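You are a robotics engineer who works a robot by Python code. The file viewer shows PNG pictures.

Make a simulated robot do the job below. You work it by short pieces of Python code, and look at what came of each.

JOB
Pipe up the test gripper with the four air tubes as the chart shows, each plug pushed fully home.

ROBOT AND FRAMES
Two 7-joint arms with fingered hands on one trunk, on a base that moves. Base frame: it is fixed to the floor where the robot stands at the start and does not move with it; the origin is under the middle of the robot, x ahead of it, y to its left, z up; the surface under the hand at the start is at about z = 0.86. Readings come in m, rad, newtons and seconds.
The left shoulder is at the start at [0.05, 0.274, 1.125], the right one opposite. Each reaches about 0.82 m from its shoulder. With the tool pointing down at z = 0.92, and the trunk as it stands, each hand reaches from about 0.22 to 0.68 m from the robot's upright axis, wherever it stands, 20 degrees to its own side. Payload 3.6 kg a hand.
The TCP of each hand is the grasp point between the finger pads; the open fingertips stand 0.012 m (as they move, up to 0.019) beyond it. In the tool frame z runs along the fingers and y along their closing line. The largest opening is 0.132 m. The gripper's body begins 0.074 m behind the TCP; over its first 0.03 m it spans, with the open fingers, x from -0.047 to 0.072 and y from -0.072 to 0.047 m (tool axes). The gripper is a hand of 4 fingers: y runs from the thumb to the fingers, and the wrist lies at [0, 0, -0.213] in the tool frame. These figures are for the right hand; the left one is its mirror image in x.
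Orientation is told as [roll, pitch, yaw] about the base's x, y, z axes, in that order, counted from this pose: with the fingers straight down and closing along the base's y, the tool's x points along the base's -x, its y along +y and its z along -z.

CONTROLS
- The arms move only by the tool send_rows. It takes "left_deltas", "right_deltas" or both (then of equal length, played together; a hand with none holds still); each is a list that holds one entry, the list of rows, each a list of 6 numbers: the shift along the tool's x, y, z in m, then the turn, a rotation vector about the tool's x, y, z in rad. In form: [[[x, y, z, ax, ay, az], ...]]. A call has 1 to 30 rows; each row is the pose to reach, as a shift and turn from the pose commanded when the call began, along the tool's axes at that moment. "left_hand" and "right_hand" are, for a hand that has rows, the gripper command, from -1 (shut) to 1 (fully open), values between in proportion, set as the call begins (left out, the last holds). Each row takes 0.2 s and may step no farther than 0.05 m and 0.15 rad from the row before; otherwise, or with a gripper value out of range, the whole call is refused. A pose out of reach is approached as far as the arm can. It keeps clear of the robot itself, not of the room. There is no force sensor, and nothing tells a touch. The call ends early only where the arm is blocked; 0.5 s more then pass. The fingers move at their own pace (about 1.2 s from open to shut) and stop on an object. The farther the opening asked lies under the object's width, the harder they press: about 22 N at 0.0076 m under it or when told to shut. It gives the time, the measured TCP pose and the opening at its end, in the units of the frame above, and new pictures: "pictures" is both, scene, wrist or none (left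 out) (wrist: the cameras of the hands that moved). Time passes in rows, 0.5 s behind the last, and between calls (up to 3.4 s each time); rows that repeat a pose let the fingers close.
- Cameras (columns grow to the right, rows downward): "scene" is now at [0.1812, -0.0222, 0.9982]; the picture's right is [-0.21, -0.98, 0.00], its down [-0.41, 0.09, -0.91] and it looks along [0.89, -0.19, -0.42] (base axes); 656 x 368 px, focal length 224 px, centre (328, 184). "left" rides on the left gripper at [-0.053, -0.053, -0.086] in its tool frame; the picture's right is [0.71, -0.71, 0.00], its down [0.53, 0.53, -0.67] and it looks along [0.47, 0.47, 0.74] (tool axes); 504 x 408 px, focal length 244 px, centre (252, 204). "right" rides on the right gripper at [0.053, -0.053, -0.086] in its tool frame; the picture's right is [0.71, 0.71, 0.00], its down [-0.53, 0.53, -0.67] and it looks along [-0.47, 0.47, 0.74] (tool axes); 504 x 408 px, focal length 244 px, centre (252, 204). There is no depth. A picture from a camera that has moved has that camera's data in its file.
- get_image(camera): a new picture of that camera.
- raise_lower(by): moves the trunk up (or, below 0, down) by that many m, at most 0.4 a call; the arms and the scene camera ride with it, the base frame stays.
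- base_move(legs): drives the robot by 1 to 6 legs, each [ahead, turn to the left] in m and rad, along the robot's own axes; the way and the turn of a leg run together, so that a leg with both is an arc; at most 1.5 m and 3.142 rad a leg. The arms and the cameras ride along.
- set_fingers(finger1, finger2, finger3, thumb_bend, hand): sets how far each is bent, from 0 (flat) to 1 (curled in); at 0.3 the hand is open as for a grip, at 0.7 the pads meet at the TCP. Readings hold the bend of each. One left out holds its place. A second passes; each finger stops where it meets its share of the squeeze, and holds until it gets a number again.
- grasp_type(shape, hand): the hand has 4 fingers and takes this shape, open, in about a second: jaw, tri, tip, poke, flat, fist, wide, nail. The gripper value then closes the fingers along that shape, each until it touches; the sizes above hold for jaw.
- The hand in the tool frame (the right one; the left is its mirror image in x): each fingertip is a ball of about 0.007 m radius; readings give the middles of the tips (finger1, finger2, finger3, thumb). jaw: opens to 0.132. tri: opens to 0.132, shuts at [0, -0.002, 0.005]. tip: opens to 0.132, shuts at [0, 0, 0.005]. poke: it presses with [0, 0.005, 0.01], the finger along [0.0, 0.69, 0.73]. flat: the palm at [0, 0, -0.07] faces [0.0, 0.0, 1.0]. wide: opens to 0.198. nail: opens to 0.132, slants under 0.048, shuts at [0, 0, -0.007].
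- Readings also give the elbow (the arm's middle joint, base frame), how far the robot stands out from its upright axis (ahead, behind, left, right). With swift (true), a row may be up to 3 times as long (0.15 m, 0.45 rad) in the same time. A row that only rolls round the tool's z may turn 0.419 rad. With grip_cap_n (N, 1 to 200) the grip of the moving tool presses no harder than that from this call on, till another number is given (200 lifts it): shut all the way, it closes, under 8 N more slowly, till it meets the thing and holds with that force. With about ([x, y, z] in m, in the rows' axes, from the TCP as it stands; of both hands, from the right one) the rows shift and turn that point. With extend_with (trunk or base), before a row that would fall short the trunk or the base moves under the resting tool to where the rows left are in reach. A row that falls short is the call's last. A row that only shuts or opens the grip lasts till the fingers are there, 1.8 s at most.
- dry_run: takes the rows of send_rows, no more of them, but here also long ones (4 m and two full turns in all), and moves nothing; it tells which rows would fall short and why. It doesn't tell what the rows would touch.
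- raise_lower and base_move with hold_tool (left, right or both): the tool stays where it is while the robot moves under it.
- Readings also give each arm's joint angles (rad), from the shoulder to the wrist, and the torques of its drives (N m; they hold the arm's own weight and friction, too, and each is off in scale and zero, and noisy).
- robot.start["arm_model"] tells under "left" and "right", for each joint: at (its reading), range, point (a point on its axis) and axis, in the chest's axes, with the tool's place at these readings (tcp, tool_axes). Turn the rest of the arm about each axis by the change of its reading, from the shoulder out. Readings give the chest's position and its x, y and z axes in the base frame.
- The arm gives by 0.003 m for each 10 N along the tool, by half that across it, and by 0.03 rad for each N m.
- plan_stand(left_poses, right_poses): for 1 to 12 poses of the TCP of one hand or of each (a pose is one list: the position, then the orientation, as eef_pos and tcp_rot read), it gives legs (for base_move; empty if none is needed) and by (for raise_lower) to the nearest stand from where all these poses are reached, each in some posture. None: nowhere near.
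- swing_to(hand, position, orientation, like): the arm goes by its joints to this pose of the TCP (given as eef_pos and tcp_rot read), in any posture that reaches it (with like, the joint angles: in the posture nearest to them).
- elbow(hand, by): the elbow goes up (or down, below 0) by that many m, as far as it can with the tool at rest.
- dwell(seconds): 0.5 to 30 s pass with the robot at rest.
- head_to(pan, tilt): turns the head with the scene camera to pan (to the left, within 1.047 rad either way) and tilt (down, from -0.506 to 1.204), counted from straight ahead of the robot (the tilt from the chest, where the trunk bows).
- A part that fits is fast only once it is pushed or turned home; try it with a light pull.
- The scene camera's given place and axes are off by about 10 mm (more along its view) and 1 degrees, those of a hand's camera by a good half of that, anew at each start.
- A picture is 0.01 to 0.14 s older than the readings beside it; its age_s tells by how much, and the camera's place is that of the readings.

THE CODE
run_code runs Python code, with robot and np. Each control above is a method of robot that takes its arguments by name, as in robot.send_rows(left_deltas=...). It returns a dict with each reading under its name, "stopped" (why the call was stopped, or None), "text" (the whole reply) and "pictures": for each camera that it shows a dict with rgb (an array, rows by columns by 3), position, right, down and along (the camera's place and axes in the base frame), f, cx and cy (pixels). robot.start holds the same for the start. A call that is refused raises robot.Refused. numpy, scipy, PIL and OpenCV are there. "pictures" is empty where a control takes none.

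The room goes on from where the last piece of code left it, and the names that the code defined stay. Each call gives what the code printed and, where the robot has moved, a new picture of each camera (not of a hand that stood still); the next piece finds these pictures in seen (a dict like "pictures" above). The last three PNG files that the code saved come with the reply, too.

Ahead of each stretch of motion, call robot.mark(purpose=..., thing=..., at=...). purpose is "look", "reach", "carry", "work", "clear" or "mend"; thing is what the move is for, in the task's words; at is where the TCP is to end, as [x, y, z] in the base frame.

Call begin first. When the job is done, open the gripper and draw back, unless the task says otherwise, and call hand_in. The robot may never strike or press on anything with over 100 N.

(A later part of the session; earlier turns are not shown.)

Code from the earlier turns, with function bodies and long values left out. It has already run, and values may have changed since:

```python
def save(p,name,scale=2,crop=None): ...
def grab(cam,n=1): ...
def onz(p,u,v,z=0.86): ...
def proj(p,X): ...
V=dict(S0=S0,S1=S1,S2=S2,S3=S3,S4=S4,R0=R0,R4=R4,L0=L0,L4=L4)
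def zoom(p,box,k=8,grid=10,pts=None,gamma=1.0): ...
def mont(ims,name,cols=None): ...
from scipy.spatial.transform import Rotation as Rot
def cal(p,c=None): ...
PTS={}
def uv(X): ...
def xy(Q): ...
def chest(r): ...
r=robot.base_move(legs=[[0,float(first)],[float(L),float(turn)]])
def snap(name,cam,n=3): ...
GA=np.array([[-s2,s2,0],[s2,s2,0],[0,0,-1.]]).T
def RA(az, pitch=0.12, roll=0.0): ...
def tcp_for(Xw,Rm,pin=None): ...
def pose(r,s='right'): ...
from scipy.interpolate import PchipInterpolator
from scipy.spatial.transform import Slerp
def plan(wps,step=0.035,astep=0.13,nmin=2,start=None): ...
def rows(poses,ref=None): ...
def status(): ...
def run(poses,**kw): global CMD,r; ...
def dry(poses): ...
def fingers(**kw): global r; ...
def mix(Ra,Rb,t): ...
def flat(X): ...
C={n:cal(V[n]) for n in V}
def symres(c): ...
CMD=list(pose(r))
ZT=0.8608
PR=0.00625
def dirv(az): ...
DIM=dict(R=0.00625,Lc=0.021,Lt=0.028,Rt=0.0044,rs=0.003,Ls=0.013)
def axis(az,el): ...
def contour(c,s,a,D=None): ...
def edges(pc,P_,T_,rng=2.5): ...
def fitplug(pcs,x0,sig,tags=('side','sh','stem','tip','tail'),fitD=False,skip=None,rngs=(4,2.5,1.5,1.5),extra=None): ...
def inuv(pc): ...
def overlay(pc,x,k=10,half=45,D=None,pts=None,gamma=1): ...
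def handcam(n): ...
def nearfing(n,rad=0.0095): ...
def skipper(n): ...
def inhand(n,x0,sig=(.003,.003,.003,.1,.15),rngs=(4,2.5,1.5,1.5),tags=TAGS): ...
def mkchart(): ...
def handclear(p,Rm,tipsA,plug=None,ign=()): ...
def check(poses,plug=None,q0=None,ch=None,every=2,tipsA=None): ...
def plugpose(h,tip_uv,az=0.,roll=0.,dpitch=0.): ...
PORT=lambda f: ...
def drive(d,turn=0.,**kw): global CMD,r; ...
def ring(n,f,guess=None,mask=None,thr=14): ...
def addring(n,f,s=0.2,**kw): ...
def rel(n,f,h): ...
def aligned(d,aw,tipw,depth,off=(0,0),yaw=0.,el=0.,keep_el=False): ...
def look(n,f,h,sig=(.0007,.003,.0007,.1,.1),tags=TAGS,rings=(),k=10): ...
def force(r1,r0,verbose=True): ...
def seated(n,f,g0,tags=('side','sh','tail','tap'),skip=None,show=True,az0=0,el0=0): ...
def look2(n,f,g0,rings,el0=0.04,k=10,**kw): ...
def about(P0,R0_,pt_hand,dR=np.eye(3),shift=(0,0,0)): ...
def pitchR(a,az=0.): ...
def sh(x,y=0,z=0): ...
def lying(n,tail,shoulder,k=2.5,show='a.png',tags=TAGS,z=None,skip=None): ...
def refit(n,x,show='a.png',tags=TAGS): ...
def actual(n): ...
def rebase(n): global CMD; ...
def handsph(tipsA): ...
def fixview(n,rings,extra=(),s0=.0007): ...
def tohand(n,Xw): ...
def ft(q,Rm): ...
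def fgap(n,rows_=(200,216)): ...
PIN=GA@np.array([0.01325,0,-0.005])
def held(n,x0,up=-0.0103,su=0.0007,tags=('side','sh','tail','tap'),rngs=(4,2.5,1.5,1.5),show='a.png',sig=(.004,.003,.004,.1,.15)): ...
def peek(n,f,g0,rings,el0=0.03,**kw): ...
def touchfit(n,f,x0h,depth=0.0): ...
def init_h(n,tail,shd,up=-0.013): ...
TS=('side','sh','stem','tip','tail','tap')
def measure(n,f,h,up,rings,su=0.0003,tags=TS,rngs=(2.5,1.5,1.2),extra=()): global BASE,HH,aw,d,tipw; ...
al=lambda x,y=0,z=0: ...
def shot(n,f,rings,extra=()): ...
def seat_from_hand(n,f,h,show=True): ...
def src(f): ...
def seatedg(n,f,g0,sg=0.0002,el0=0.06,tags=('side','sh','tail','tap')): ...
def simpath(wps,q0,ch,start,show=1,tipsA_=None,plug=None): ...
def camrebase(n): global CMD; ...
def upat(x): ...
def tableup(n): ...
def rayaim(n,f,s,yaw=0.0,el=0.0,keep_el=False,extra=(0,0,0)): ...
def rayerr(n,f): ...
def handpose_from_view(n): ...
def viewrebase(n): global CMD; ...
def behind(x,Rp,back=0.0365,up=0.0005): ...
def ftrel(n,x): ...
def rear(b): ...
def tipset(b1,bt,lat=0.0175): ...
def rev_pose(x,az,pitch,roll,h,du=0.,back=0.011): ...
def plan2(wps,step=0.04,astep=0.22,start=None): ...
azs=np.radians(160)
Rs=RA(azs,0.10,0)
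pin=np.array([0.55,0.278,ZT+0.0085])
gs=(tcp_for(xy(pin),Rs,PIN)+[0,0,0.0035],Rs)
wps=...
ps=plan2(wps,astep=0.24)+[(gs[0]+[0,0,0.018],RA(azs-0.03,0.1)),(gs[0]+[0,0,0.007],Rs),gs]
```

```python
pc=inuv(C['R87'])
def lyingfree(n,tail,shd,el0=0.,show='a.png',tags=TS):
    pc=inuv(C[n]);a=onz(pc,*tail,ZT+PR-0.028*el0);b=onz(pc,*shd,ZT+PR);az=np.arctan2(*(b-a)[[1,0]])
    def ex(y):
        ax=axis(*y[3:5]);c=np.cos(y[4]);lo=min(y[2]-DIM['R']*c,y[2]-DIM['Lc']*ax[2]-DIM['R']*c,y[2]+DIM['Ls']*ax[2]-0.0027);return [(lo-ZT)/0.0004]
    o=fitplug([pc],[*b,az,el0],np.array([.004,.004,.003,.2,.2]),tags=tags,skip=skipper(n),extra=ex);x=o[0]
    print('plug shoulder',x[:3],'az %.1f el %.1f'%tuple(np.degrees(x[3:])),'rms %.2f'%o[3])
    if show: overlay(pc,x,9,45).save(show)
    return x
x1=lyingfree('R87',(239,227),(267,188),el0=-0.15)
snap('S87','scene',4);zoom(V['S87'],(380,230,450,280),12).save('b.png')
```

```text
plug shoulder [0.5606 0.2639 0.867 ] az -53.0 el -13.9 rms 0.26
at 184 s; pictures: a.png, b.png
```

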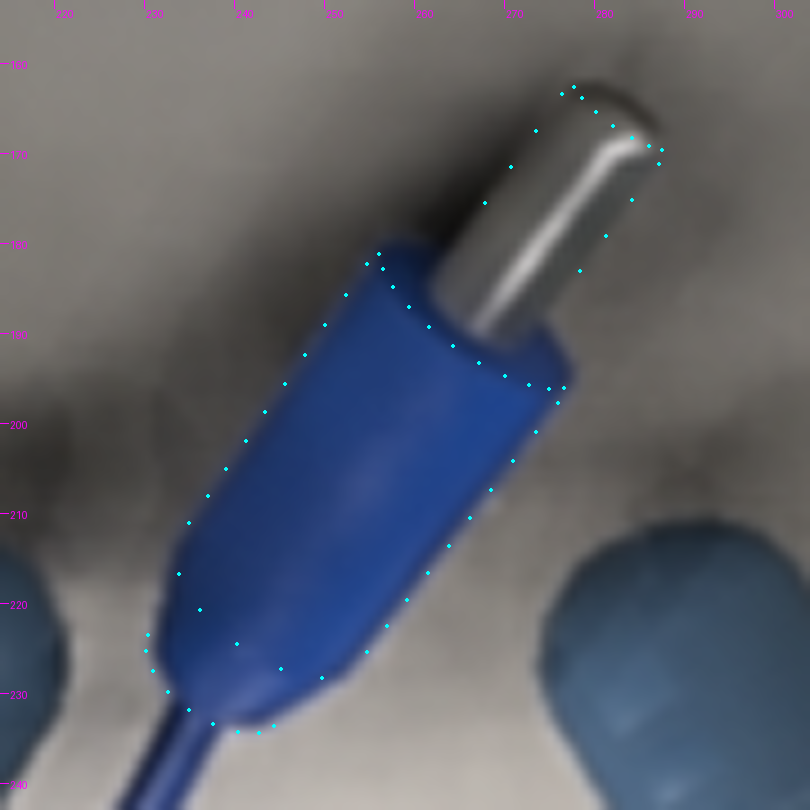

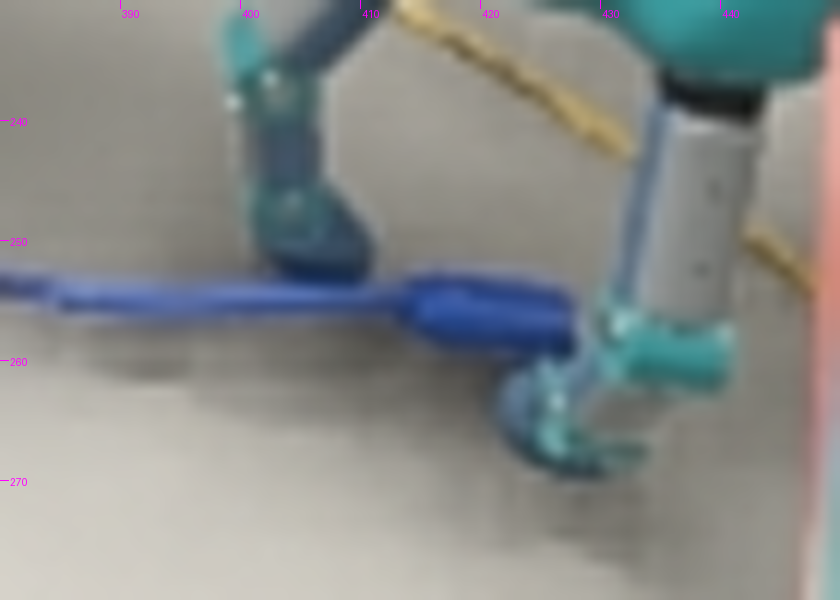

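```python
def grasp3(x,rel=0.13,back=0.0178,dz=0.0):
    a=axis(*x[3:]);pp=x[:3]-back*a;pp[2]=max(pp[2]+dz,ZT+0.0079)
    Rg=RA(x[3],rel+x[4]);return tcp_for(xy(pp),Rg,PIN),Rg
g=grasp3(x1);print(uv(g[0]))
hov=(g[0]+[0,0,0.025],g[1])
c0=uv(CMD[0])
wps=[(xy(c0+[0,0,0.035]),RA(np.radians(150),0.08)),(xy([0.555,0.275,0.935]),RA(np.radians(60),0.0)),(xy([*uv(g[0])[:2]+[0.002,-0.004],0.932]),RA(np.radians(-35),-0.06)),hov]
ps=plan2(wps,step=0.03,astep=0.28);print(len(ps));check(ps,every=2)
robot.mark(purpose='reach',thing='blue tube, other plug',at=g[0].tolist())
run(ps,swift=True)
snap('R88','right',2);snap('R88','right',4);C['R88']=cal(V['R88'])
px=proj(inuv(C['R88']),[x1[:3]-0.028*axis(*x1[3:]),x1[:3]])
x2=lyingfree('R88',px[0],px[1],el0=x1[4])
```

```text
[0.5426 0.2878 0.8777]
16
0  [ 0.3   1.57 -1.57  2.08  0.56 -0.47 -0.78] [0.7  0.2  1.36] arm 121(23) [(19.4, 'table', 'f1'), (82.7, 'grip', 'f3')]
2  [ 0.23  1.65 -1.46  2.19  0.57 -0.55 -0.41] [0.7  0.19 1.38] arm 119(29) [(47.3, 'table', 'f2'), (76.5, 'grip', 'f3')]
4  [ 0.15  1.66 -1.34  2.24  0.59 -0.63  0.12] [0.7  0.18 1.38] arm 115(29) [(57.1, 'table', 'f2'), (103.1, 'grip', 'f3')]
6  [ 0.09  1.65 -1.24  2.26  0.64 -0.7   0.62] [0.7  0.18 1.38] arm 111(29) [(61.5, 'table', 'f2'), (111.1, 'chart', 'palm')]
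8  [ 0.02  1.64 -1.15  2.26  0.7  -0.73  1.11] [0.7  0.17 1.38] arm 108(29) [(61.4, 'table', 'f2'), (108.3, 'chart', 'palm')]
10  [-0.05  1.63 -1.06  2.25  0.73 -0.72  1.61] [0.7  0.17 1.37] arm 107(29) [(60.3, 'table', 'f2'), (98.0, 'chart', 'f0')]
12  [-0.14  1.6  -0.95  2.24  0.73 -0.72  2.12] [0.7  0.16 1.37] arm 105(29) [(58.7, 'table', 'f2'), (64.3, 'chart', 'f0')]
14  [-0.24  1.52 -0.86  2.19  0.67 -0.7   2.56] [0.7  0.14 1.34] arm 77(31) [(38.7, 'table', 'f2'), (79.1, 'chart', 'f0')]
15  [-0.27  1.47 -0.84  2.15  0.65 -0.7   2.64] [0.7  0.13 1.33] arm 72(31) [(27.3, 'table', 'f2'), (75.1, 'chart', 'cam')]
t 188.1 stopped None tcp [0.5427 0.2883 0.9005] err mm [ 0.1  0.5 -2.2] rot [ 0.0012 -0.002  -0.0058]
  q [-0.274  1.485 -0.831  2.164  0.641 -0.695  2.653] elbow [0.6953 0.1376 1.3313] chest z 1.3759 chart/wall clr [ 0.072 31.     0.14 ]
  tau [1.94, 10.87, 3.4, 2.51, -0.11, 0.03, 0.02] bend [0.07, 0.56, 0.56, 0.24]
plug shoulder [0.5599 0.2642 0.8673] az -52.2 el -16.4 rms 0.33
at 188 s; pictures: scene, right, a.png
```

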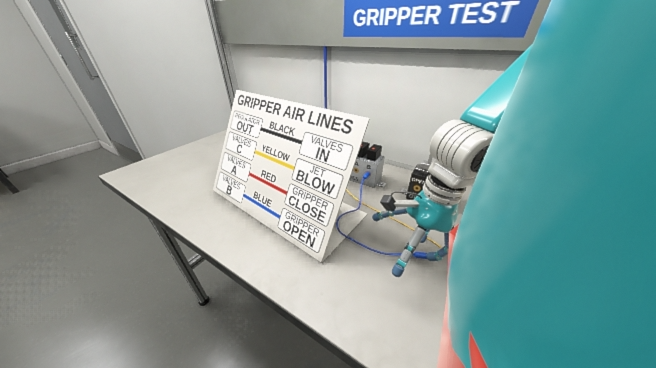

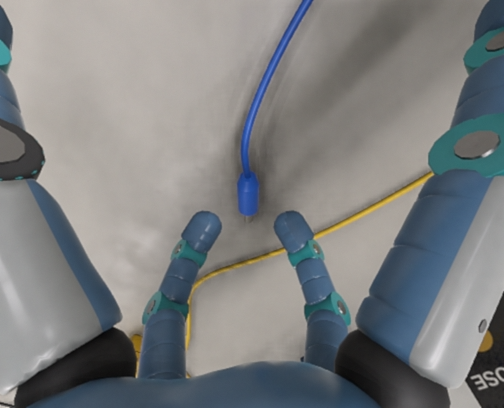

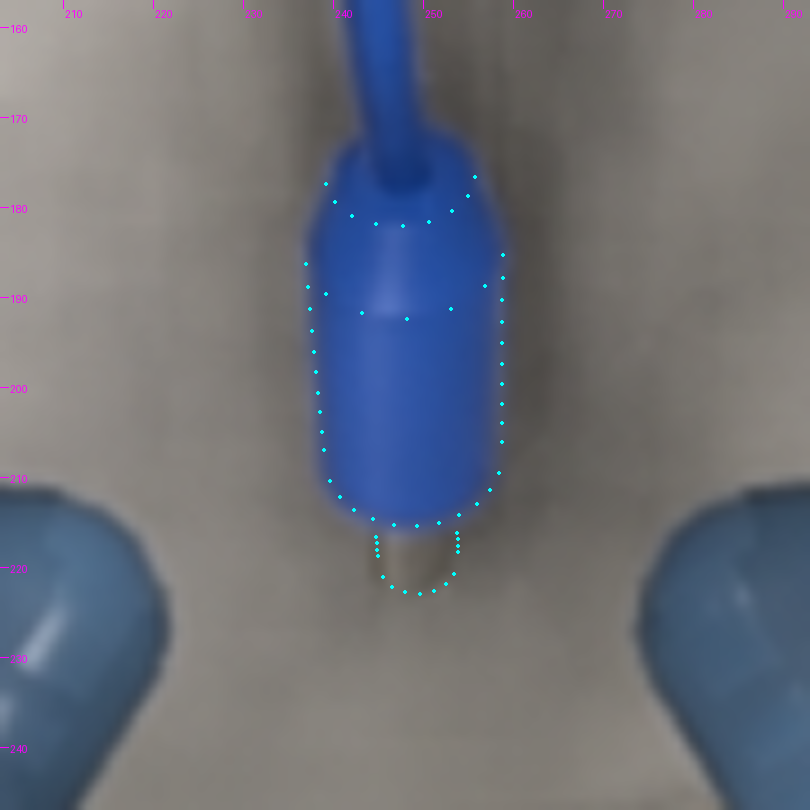

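```python
camrebase('R88');p,Rm=pose(r);CMD[0][2]=(CMD[0][2]+p[2])/2
x2[4]=np.radians(-15)
g=grasp3(x2,rel=0.21,back=0.0178,dz=-0.0017);print(np.round(uv(g[0]-CMD[0])*1e3,1))
run(plan([g],step=0.012));FREE=r
fingers(finger2=0.635,finger3=0.635)
ims=[]
for i in range(3):
    snap('R89','right',1);ims.append(zoom(V['R89'],(205,165,295,265),5,gamma=.7));grab('right',2)
mont(ims,'a.png',4)
p,Rm=pose(r);print('tip heights',np.round((uv(p+np.array(r['right_fingertips'])@Rm.T)[:,2]-ZT)*1e3,1))
```

```text
reading vs camera mm [-0.6  1.8 -0.7] cmd vs camera [-0.7  1.3  1.5]
[ -1.8   1.6 -25. ]
t 189.2 stopped None tcp [0.5413 0.2899 0.8764] err mm [-0.1  1.9  0.5] rot [-0.0022  0.0037 -0.0008]
  q [-0.206  1.391 -0.876  2.089  0.672 -0.785  2.581] elbow [0.6892 0.1377 1.2983] chest z 1.3759 chart/wall clr [ 0.068 31.     0.146]
  tau [2.96, 10.31, 3.11, 2.11, 0.09, 0.15, 0.0] bend [0.07, 0.56, 0.56, 0.24]
None [0.07, 0.63, 0.63, 0.24] tips(n,l,up) mm [[-68.0, 67.4, 8.7], [13.9, 13.2, -4.5], [13.9, -13.4, -4.3], [-67.5, -67.4, 8.7]]
tip heights [27.7 10.4 10.7 28.2]
at 190 s; pictures: scene, right, a.png
```

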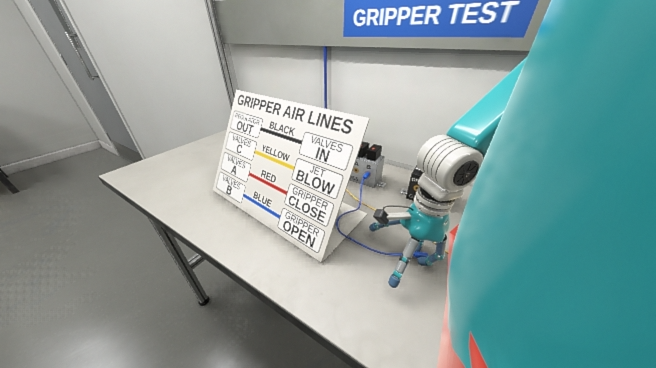

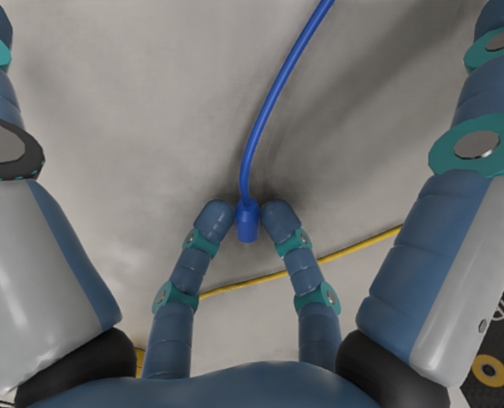

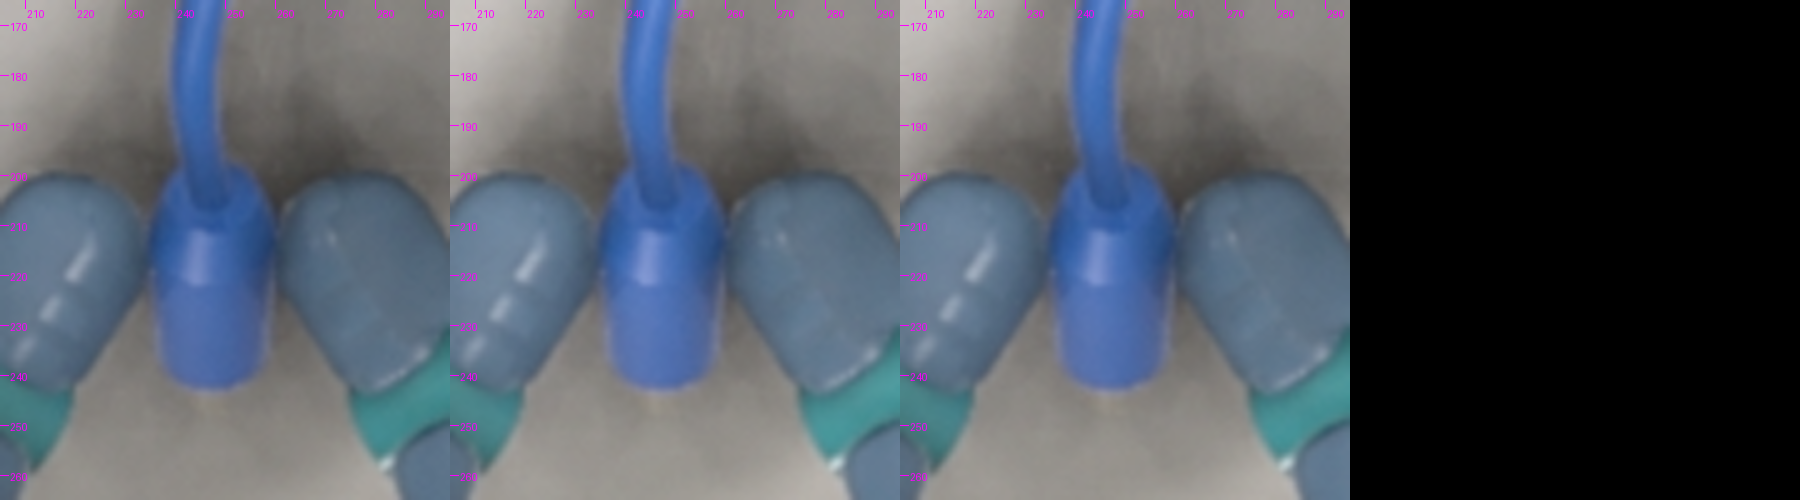

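```python
fingers(finger2=0.67,finger3=0.67)
ims=[]
for i in range(3):
    snap('R90','right',1);ims.append(zoom(V['R90'],(205,165,295,265),5,gamma=.7));grab('right',2)
mont(ims,'a.png',3)
p,Rm=pose(r);print('tip heights',np.round((uv(p+np.array(r['right_fingertips'])@Rm.T)[:,2]-ZT)*1e3,1));status()
```

```text
None [0.07, 0.65, 0.63, 0.24] tips(n,l,up) mm [[-68.0, 67.4, 8.7], [9.8, 10.5, -7.1], [11.7, -11.2, -7.7], [-67.5, -67.4, 8.7]]
tip heights [27.9  8.3  7.6 28.4]
t 191.2 stopped None tcp [0.5414 0.29   0.8767] err mm [-0.   2.   0.8] rot [-0.0022  0.0037 -0.0018]
  q [-0.206  1.393 -0.876  2.091  0.672 -0.785  2.581] elbow [0.6898 0.1398 1.3016] chest z 1.3759 chart/wall clr [ 0.068 31.     0.146]
  tau [2.52, 10.18, 3.7, 2.06, -0.05, 0.06, 0.06] bend [0.07, 0.65, 0.63, 0.24]
at 191 s; pictures: scene, a.png
```

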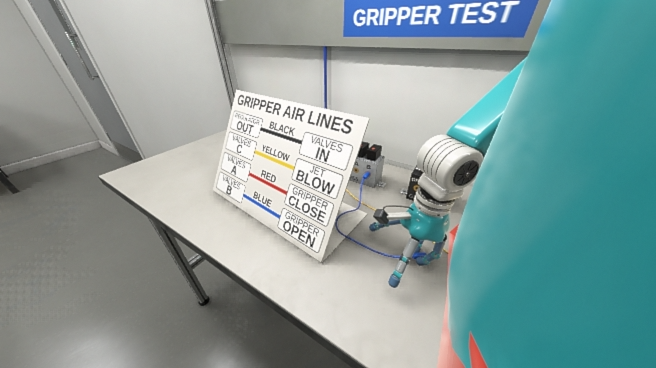

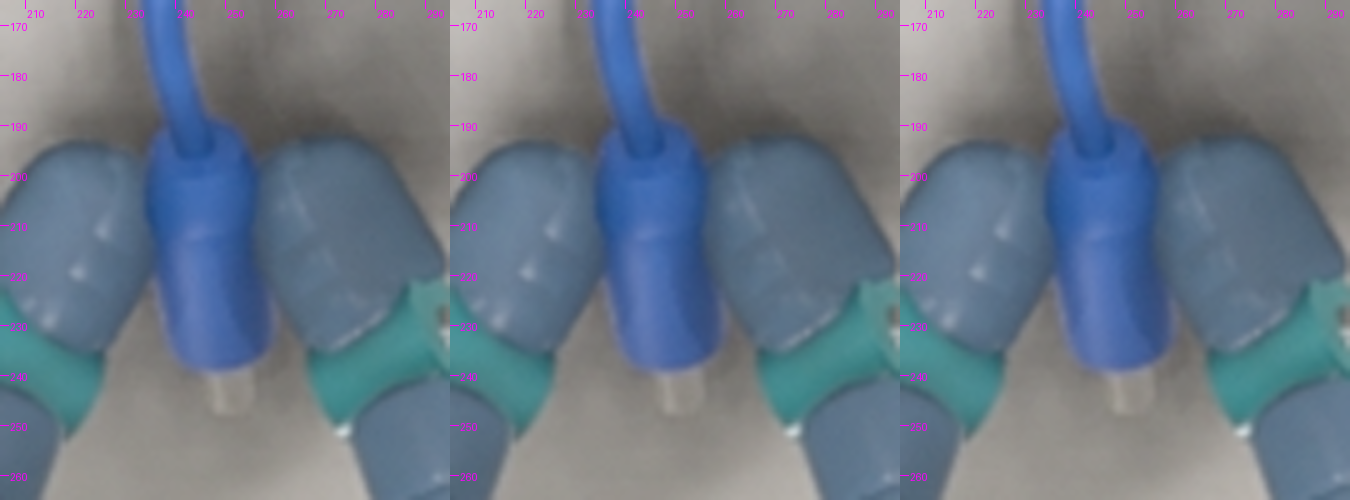

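```python
snap('R90','right',5);C['R90']=cal(V['R90'])
h=held('R90',init_h('R90',(244,200.5),(249,239),up=-0.008),up=-0.008,su=0.02,tags=TS,sig=(.01,.003,.01,.1,.15));print(upat(h))
p,Rm=pose(r);RH=Rm@GA;print('shoulder height over the bench',(p+RH@h[:3])[2]-ZT)
ch0=chest(r);q0=np.array(r['right_joint angles']);tA=np.array(r['right_fingertips'])@GA
pre=plugpose(h,PORT('OPEN')+[-0.011,0,0.009],az=0.0,roll=0.0);print(uv(pre[0]),handclear(*pre,tA,h))
c0=uv(CMD[0])
wps=[(xy(c0+[0.002,0.0,0.02]),CMD[1]),(xy([0.60,0.305,0.935]),mix(CMD[1],pre[1],0.55)),(pre[0]+xy([-0.02,-0.002,0.008]),pre[1]),pre]
ps=plan(wps,step=0.03);check(ps,plug=h)
```

```text
R90 shoulder mm [ 35.7   0.4 -14.5] yaw,el deg [ 6.3 -1.2] tip [ 48.6   1.8 -14.8] sd [2.8 0.1 2.3 1.  1.4] rms 0.29 tips [[9.8, 10.5, -7.1], [11.7, -11.2, -7.7]]
-0.014026721927207058
shoulder height over the bench -0.0004928355333976286
[0.6816 0.3401 0.9273] [(11.8, 'grip', 'plug'), (34.8, 'jaws', 'palm'), (39.5, 'slide', 'k1')]
0  [-0.22  1.44 -0.86  2.14  0.68 -0.79  2.6 ] [0.69 0.14 1.32] arm 68(31) [(10.6, 'table', 'plug'), (70.9, 'chart', 'cam')]
2  [-0.16  1.59 -0.9   2.18  0.8  -0.73  2.35] [0.7  0.16 1.36] arm 71(31) [(41.7, 'table', 'plug'), (74.3, 'chart', 'cam')]
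4  [-0.07  1.67 -0.96  2.1   0.98 -0.65  1.97] [0.7  0.17 1.38] arm 71(31) [(53.3, 'table', 'plug'), (74.0, 'chart', 'cam')]
6  [ 0.03  1.67 -1.    1.95  1.18 -0.65  1.51] [0.7  0.18 1.38] arm 69(31) [(48.3, 'grip', 'plug'), (54.2, 'table', 'plug')]
8  [ 0.05  1.65 -1.02  1.82  1.33 -0.62  1.23] [0.7  0.18 1.38] arm 86(31) [(11.8, 'grip', 'plug'), (34.8, 'jaws', 'palm')]
at 191 s; pictures: a.png
```

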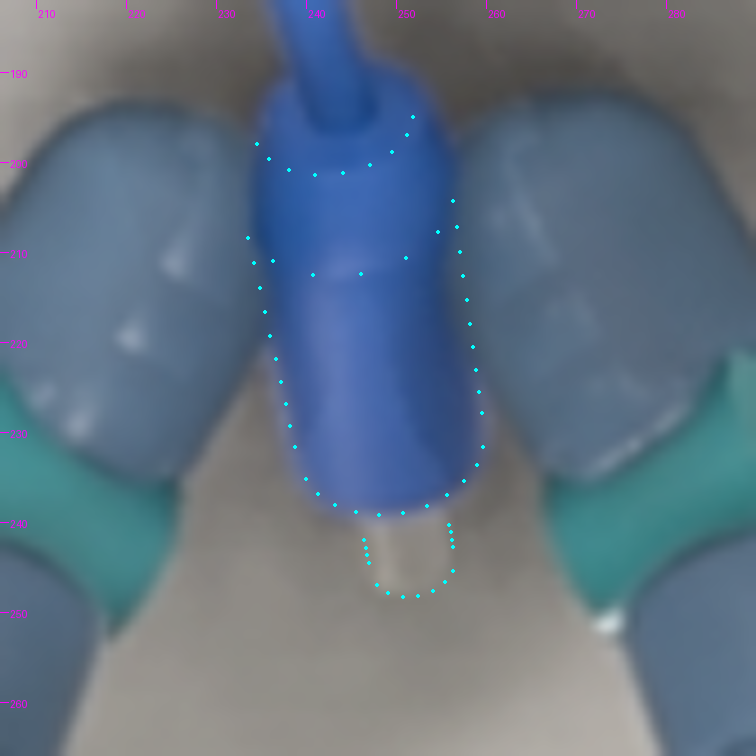

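```python
ht=held('R90',init_h('R90',(244,200.5),(249,239),up=-0.0072),up=-0.0072,su=0.0002,tags=TS,show=None,sig=(.01,.003,.01,.1,.15));print('shoulder height',(p+RH@ht[:3])[2]-ZT)
h=held('R90',init_h('R90',(244,200.5),(249,239),up=-0.0095),up=-0.0095,su=0.0002,tags=TS,show=None,sig=(.01,.003,.01,.1,.15))
pre=plugpose(h,PORT('OPEN')+[-0.011,0,0.008],az=0.0,roll=0.0);print(uv(pre[0]),handclear(*pre,tA,h))
wps=[(xy(c0+[0.001,0.0,0.015]),CMD[1]),(xy([0.60,0.305,0.93]),mix(CMD[1],pre[1],0.55)),(pre[0]+xy([-0.02,-0.002,0.006]),pre[1]),pre]
ps=plan(wps,step=0.028)
ps=[(CMD[0]+[0,0,0.005],CMD[1])]+ps
robot.mark(purpose='carry',thing='blue tube plug to GRIPPER OPEN',at=pre[0].tolist())
run(ps);FREE=r
print(np.round(np.array(r['right_fingertips'])[1:3]@GA*1e3,1).tolist())
snap('R91','right',2);snap('R91','right',4);C['R91']=cal(V['R91']);save(V['R91'],'b.png',2)
c=proj(C['R91'],PTS['OPEN']);zoom(V['R91'],(c[0]-100,c[1]-62,c[0]+60,c[1]+42),7,pts=proj(C['R91'],[PTS['OPEN'],PTS['CLOSE']]),gamma=.7).save('a.png')
```

```text
R90 shoulder mm [28.5  0.6 -8.6] yaw,el deg [ 4.8 -4.6] tip [41.4  1.7 -9.7] sd [0.3 0.1 0.2 0.8 0.5] rms 0.34 tips [[9.8, 10.5, -7.1], [11.7, -11.2, -7.7]]
shoulder height 0.005782605017620734
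R90 shoulder mm [ 31.1   0.5 -10.7] yaw,el deg [ 5.4 -3.5] tip [ 44.    1.7 -11.5] sd [0.3 0.1 0.3 0.8 0.5] rms 0.33 tips [[9.8, 10.5, -7.1], [11.7, -11.2, -7.7]]
[0.6858 0.3391 0.9213] [(11.8, 'grip', 'plug'), (34.0, 'jaws', 'palm'), (36.8, 'slide', 'k1')]
t 193.6 stopped None tcp [0.686  0.3416 0.9236] err mm [0.2 2.6 2.3] rot [ 0.0036  0.0013 -0.0048]
  q [ 0.075  1.642 -1.054  1.822  1.232 -0.627  1.312] elbow [0.7022 0.1815 1.3755] chest z 1.3774 chart/wall clr [ 0.086 23.     0.133]
  tau [3.79, 12.75, 4.41, -0.41, 0.11, 0.04, 0.03] bend [0.07, 0.65, 0.63, 0.24]
[[9.8, 10.5, -7.1], [11.7, -11.2, -7.7]]
at 194 s; pictures: scene, right, b.png, a.png
```

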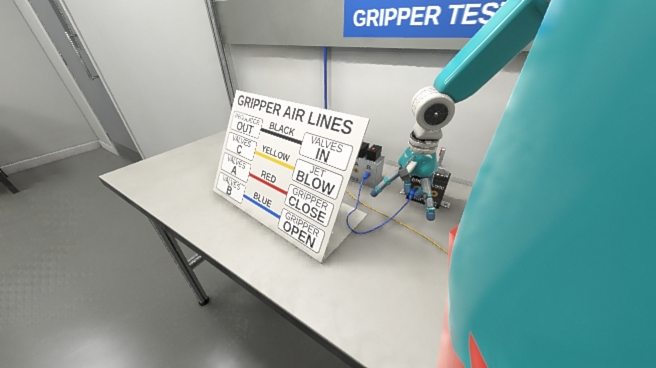

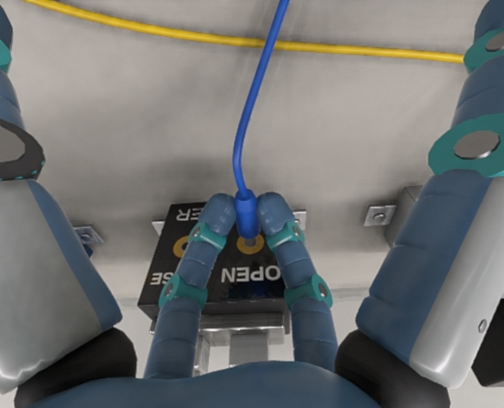

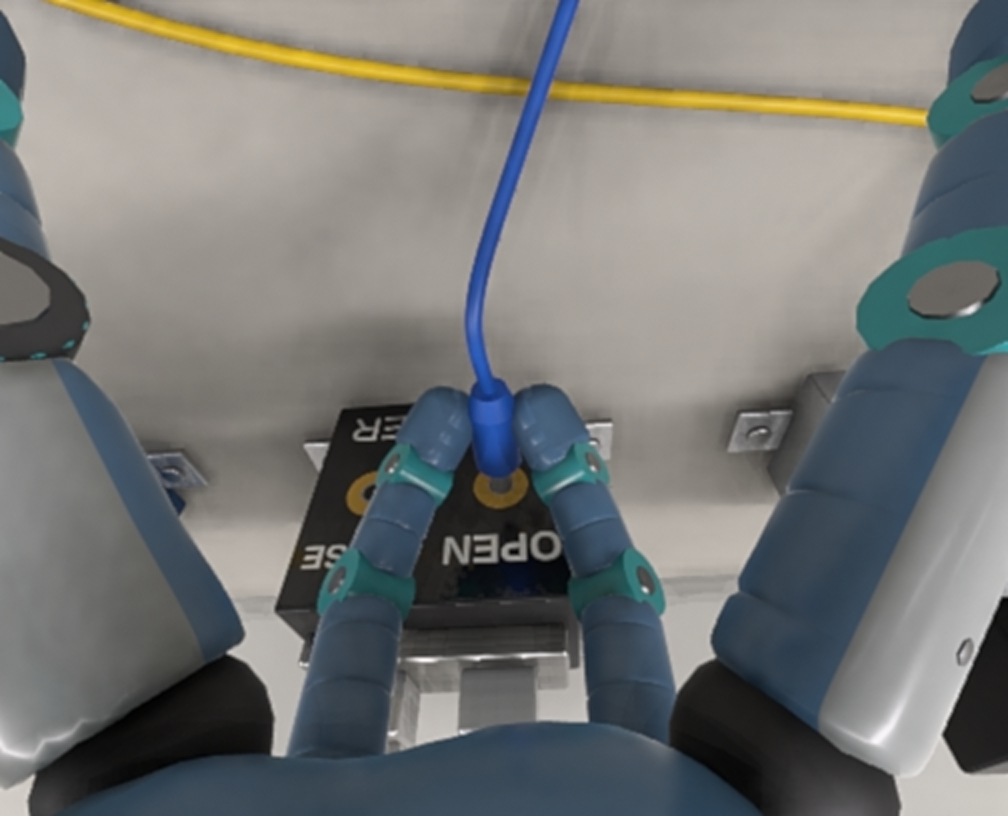

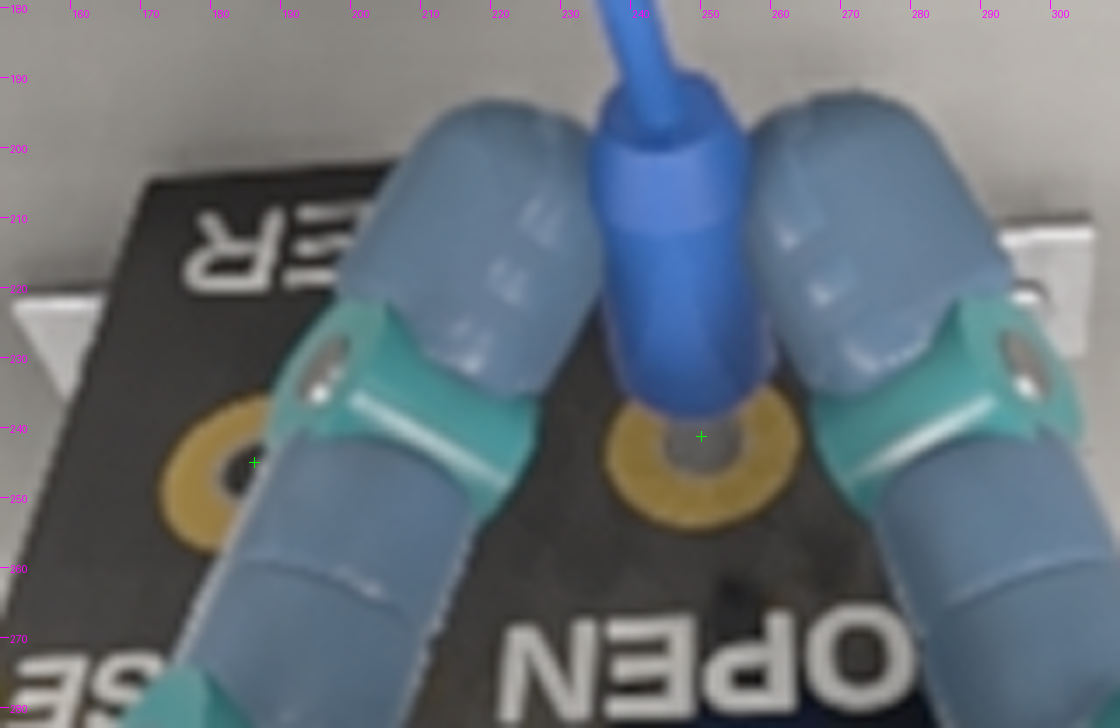

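```python
RGO=[('OPEN',lambda a:a<205 or a>335),('CLOSE',lambda a:110<a<260)]
hl=held('R91',h,up=-0.009,su=0.02,tags=TS,show=None,sig=(.01,.003,.01,.1,.15));print(upat(hl))
UP=-0.0083
h=measure('R91','OPEN',init_h('R91',(244,200.7),(249,239),up=UP),UP,RGO);rayerr('R91','OPEN')
```

```text
R91 shoulder mm [24.5  0.5 -5.6] yaw,el deg [ 3.6 -7.1] tip [37.4  1.3 -7.2] sd [2.  0.1 1.7 0.6 0.9] rms 0.25 tips [[9.8, 10.5, -7.1], [11.7, -11.2, -7.7]]
-0.0038896385886595898
R91 OPEN px [250.48 242.39] R 9.23 mad 0.07 n 45 off mm [-0.    0.19  0.86]
R91 CLOSE px [186.66 246.21] R 9.17 mad 0.03 n 29 off mm [0.   0.4  0.96]
view shift [-0.18 -0.68 -0.01  0.24 -0.04  0.21]
R91 shoulder mm [29.4  0.3 -9.8] yaw,el deg [ 4.  -4.8] tip [ 42.4   1.2 -10.8] sd [0.4 0.1 0.3 0.6 0.3] rms 0.32 tips [[9.8, 10.5, -7.1], [11.7, -11.2, -7.7]]
tip-port mm [-12.66   1.54   9.84] plug yaw,el deg [-1.6 -1.4]
ray [ 1.   -0.11 -0.74] miss at face (v,z) mm [0.15 0.47]
at 194 s; pictures: a.png
```

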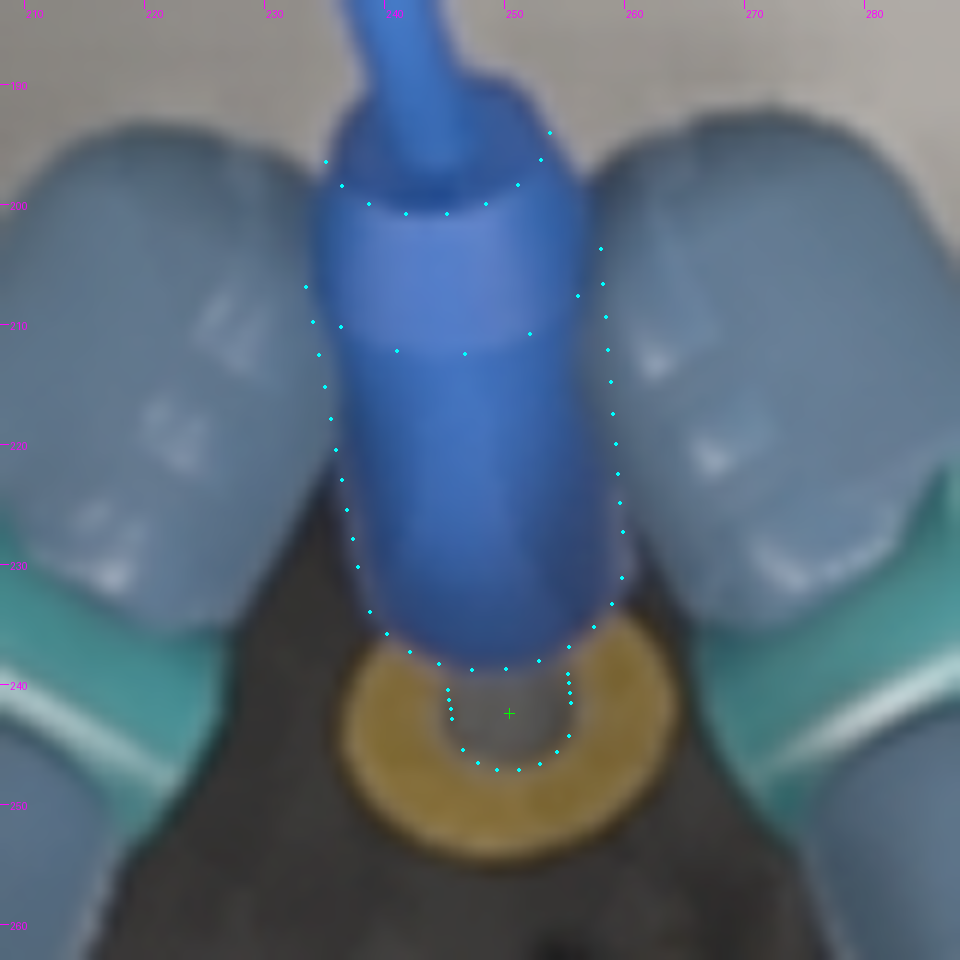

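```python
tg=rayaim('R91','OPEN',0.0035)
print(np.round(uv(tg[0]-CMD[0])*1e3,1),handclear(*tg,tA,h))
robot.mark(purpose='work',thing='blue plug into GRIPPER OPEN',at=tg[0].tolist())
run(plan([tg],step=0.005));force(r,FREE)
h=measure('R92','OPEN',h,UP,RGO);rayerr('R92','OPEN')
```

```text
[ 8.9 -2.4 -8.3] [(4.4, 'grip', 'plug'), (27.1, 'jaws', 'palm'), (29.2, 'slide', 'k1')]
t 194.7 stopped None tcp [0.6942 0.3366 0.9152] err mm [-0.5 -0.1  2.2] rot [ 0.0043  0.0061 -0.0006]
  q [ 0.066  1.625 -1.063  1.791  1.199 -0.614  1.285] elbow [0.7002 0.1794 1.3712] chest z 1.3774 chart/wall clr [ 0.092 23.     0.132]
  tau [4.47, 13.64, 4.19, 0.32, 0.12, -0.1, 0.0] bend [0.07, 0.65, 0.63, 0.24]
force by the hand (u,v,z) N [-0.7 -0.6  3.2] resid [ 0.48  0.13 -0.45  0.48 -0.04 -0.01 -0.05]
R92 OPEN px [252.1  243.73] R 9.21 mad 0.05 n 45 off mm [ 0.   -0.53  0.75]
R92 CLOSE px [182.53 246.28] R 9.06 mad 0.02 n 29 off mm [ 0.   -0.72  0.66]
view shift [ 0.52 -0.47  0.76  0.17  0.21 -0.18]
R92 shoulder mm [29.7  0.6 -9.6] yaw,el deg [ 5.4 -4. ] tip [ 42.6   1.8 -10.5] sd [0.3 0.1 0.3 0.6 0.3] rms 0.35 tips [[9.8, 10.5, -7.1], [11.7, -11.2, -7.7]]
tip-port mm [-3.43  0.01  2.45] plug yaw,el deg [1.7 0.5]
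ray [ 1.   -0.07 -0.7 ] miss at face (v,z) mm [-0.22  0.05]
at 195 s; pictures: scene, right, a.png
```

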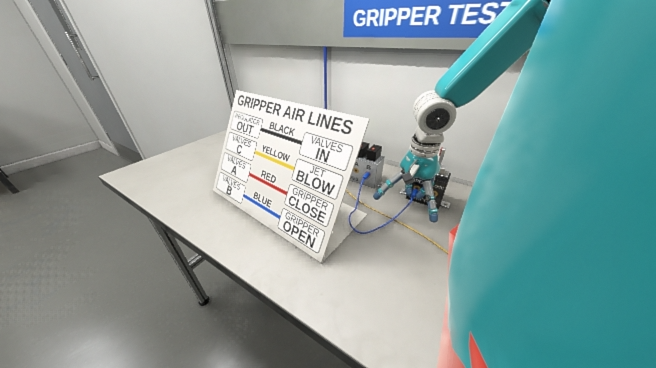

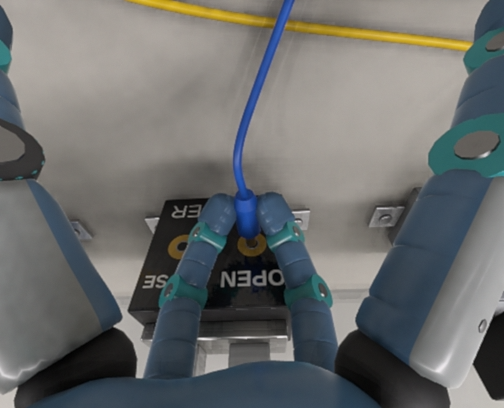

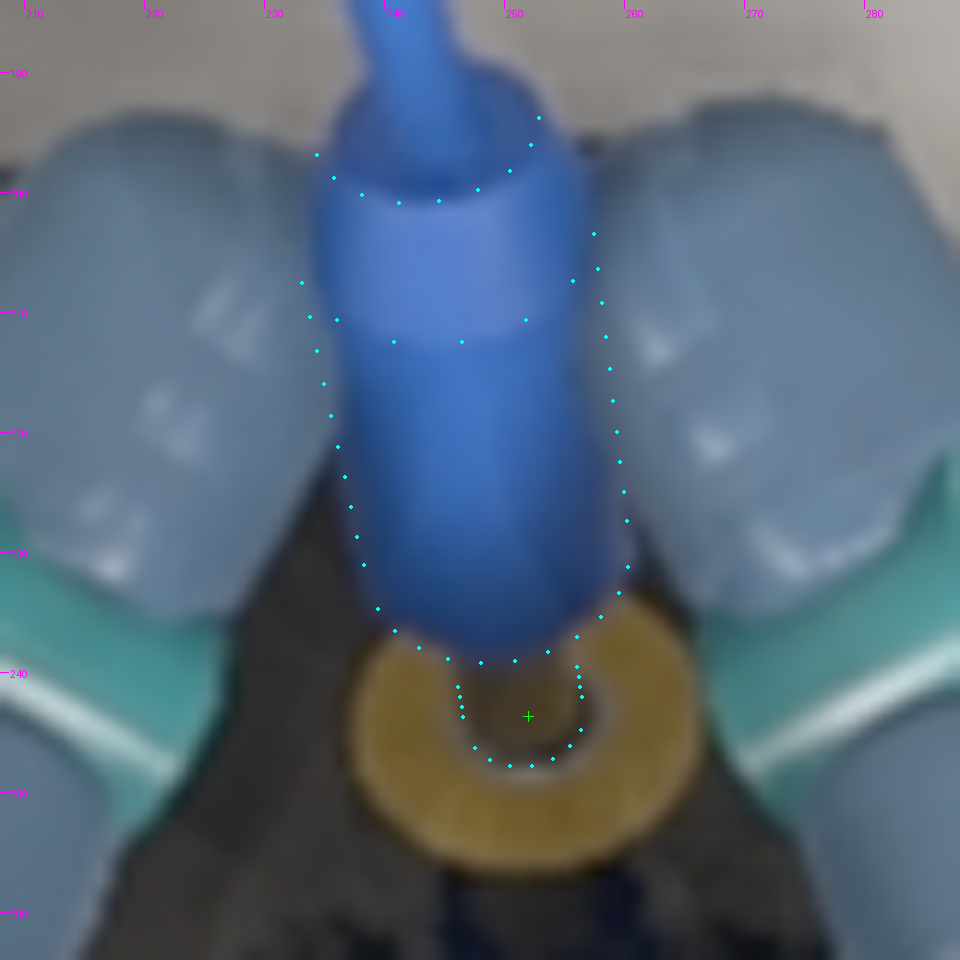

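```python
h=held('R91',h,up=UP,su=0.0003,tags=TS,show=None,rngs=(2.5,1.5,1.2));HH=h;d,aw,tipw=rel('R92','OPEN',h);rayerr('R92','OPEN')
FREE=r;yw=np.arctan2(aw[1],aw[0])
def feed(n,f,depth=0.003):
    yw=np.arctan2(aw[1],aw[0])
    return [rayaim(n,f,0.0015,keep_el=True,yaw=yw),rayaim(n,f,0.0,keep_el=True,yaw=yw),rayaim(n,f,0.0,keep_el=True,yaw=yw,extra=(depth/2,0,0)),rayaim(n,f,0.0,keep_el=True,yaw=yw,extra=(depth,0,0.0003))]
run(feed('R92','OPEN',0.0032));force(r,FREE)
print(np.round(np.array(r['right_fingertips'])[1:3]@GA*1e3,1).tolist())
hp=h.copy()
h=measure('R93','OPEN',h,UP,RGO,tags=('side','sh','tail','tap'))
```

```text
R91 shoulder mm [29.4  0.3 -9.8] yaw,el deg [ 3.9 -4.8] tip [ 42.4   1.2 -10.8] sd [0.4 0.1 0.3 0.6 0.3] rms 0.32 tips [[9.8, 10.5, -7.1], [11.7, -11.2, -7.7]]
tip-port mm [-3.69 -0.55  2.11] plug yaw,el deg [ 0.2 -0.3]
ray [ 1.   -0.07 -0.7 ] miss at face (v,z) mm [-0.79 -0.48]
t 195.9 stopped None tcp [0.7011 0.3379 0.913 ] err mm [-0.5  0.7  1.8] rot [ 0.0043  0.0061 -0.0006]
  q [ 0.07   1.616 -1.065  1.763  1.229 -0.606  1.248] elbow [0.6986 0.183  1.3701] chest z 1.3773 chart/wall clr [ 0.095 23.     0.13 ]
  tau [4.72, 13.78, 4.0, -1.29, -0.21, -0.03, 0.02] bend [0.07, 0.65, 0.63, 0.24]
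force by the hand (u,v,z) N [ 3.1  1.2 -4. ] resid [ 0.39  0.05 -0.06 -0.27  0.02  0.01  0.06]
[[9.8, 10.5, -7.1], [11.7, -11.2, -7.7]]
R93 OPEN px [249.92 240.92] R 9.45 mad 0.06 n 45 off mm [0.   0.81 1.37]
R93 CLOSE px [177.55 243.87] R 9.18 mad 0.03 n 29 off mm [0.   0.41 1.46]
view shift [-0.73 -0.82  1.73  0.34 -0.    0.24]
R93 shoulder mm [29.3  0.1 -9.6] yaw,el deg [ 2.7 -4.1] tip [ 42.3   0.7 -10.5] sd [0.4 0.2 0.3 1.1 0.5] rms 0.22 tips [[9.8, 10.5, -7.1], [11.7, -11.2, -7.7]]
tip-port mm [ 2.02 -0.08  0.32] plug yaw,el deg [-1.   0.4]
at 196 s; pictures: scene, right, a.png
```

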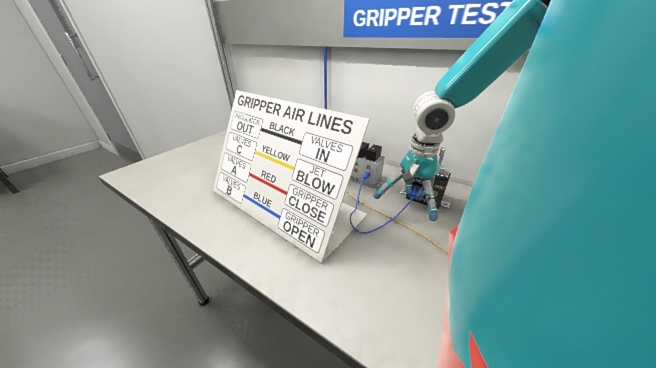

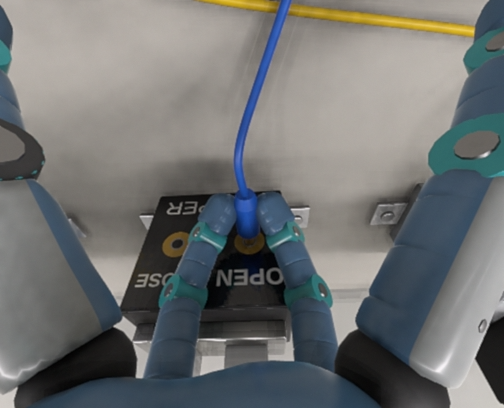

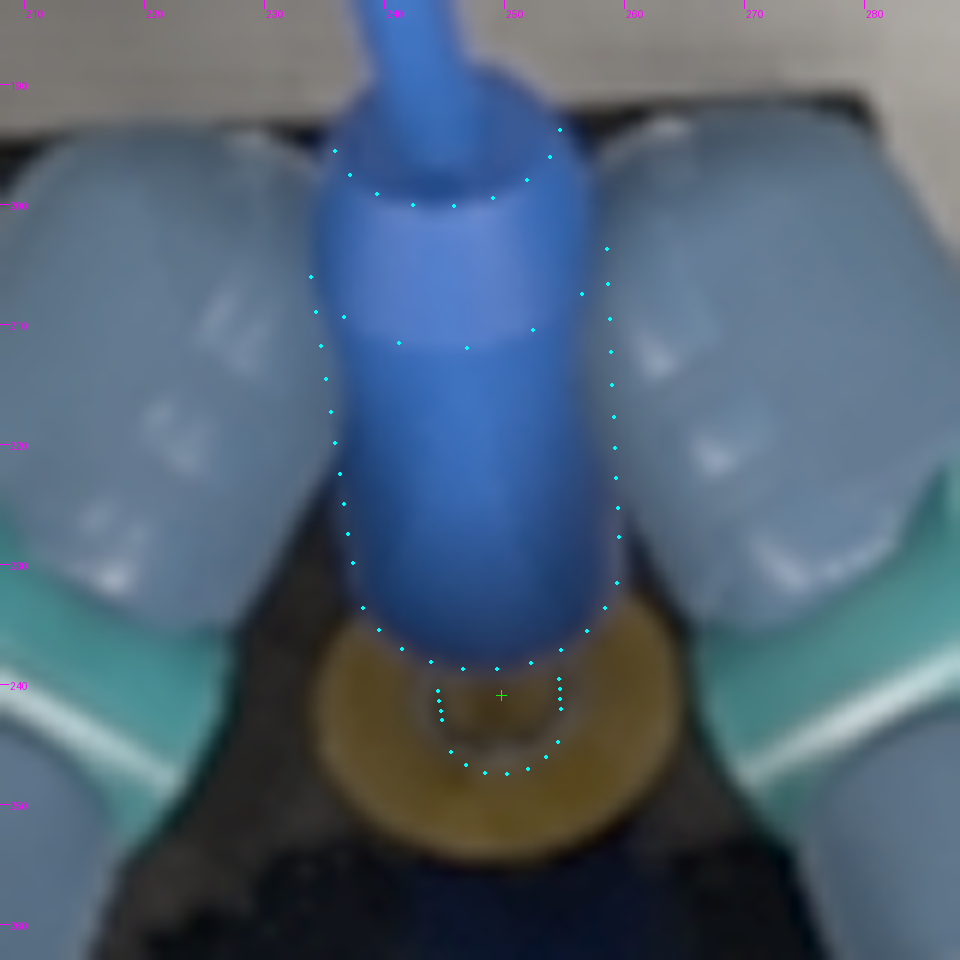

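```python
B0=[CMD[0].copy(),CMD[1].copy()]
run([sh(0.003,-0.0003,0.0002),sh(0.0058,-0.0006,0.0003)]);force(r,FREE)
print(np.round(np.array(r['right_fingertips'])[1:3]@GA*1e3,1).tolist())
x=peek('R94','OPEN',0.007,RGO,el0=0.01)
```

```text
t 196.7 stopped None tcp [0.7025 0.3374 0.9128] err mm [-4.9  0.8  1.3] rot [0.0041 0.0125 0.0011]
  q [ 0.066  1.62  -1.066  1.752  1.253 -0.595  1.22 ] elbow [0.6997 0.1809 1.3695] chest z 1.3774 chart/wall clr [ 0.098 23.     0.13 ]
  tau [3.94, 16.49, 3.8, -3.23, -0.75, -0.49, 0.06] bend [0.07, 0.64, 0.64, 0.24]
force by the hand (u,v,z) N [ 7.6  0.7 -3.2] resid [-0.04  0.26 -0.11 -0.03 -0.    0.02  0.09]
[[9.8, 10.5, -7.1], [10.1, -11.0, -8.4]]
R94 OPEN px [249.2  235.88] R 9.63 mad 0.16 n 43 off mm [ 0.   -0.23  0.57]
R94 CLOSE px [175.82 239.74] R 9.02 mad 0.02 n 29 off mm [0.   0.18 1.14]
view shift [ 0.2  -0.67 -0.33  0.24  0.16  1.18]
R94 OPEN gap mm 5.9 yaw,el [-3.3 -1.3] sd [0.6 0.1 0.3 0.9 0.7] rms 0.17 fingertips on plug (axial,lat,up) [[-20.4, 10.4, 1.1], [-20.1, -11.1, -0.5]]
at 197 s; pictures: scene, right, a.png
```

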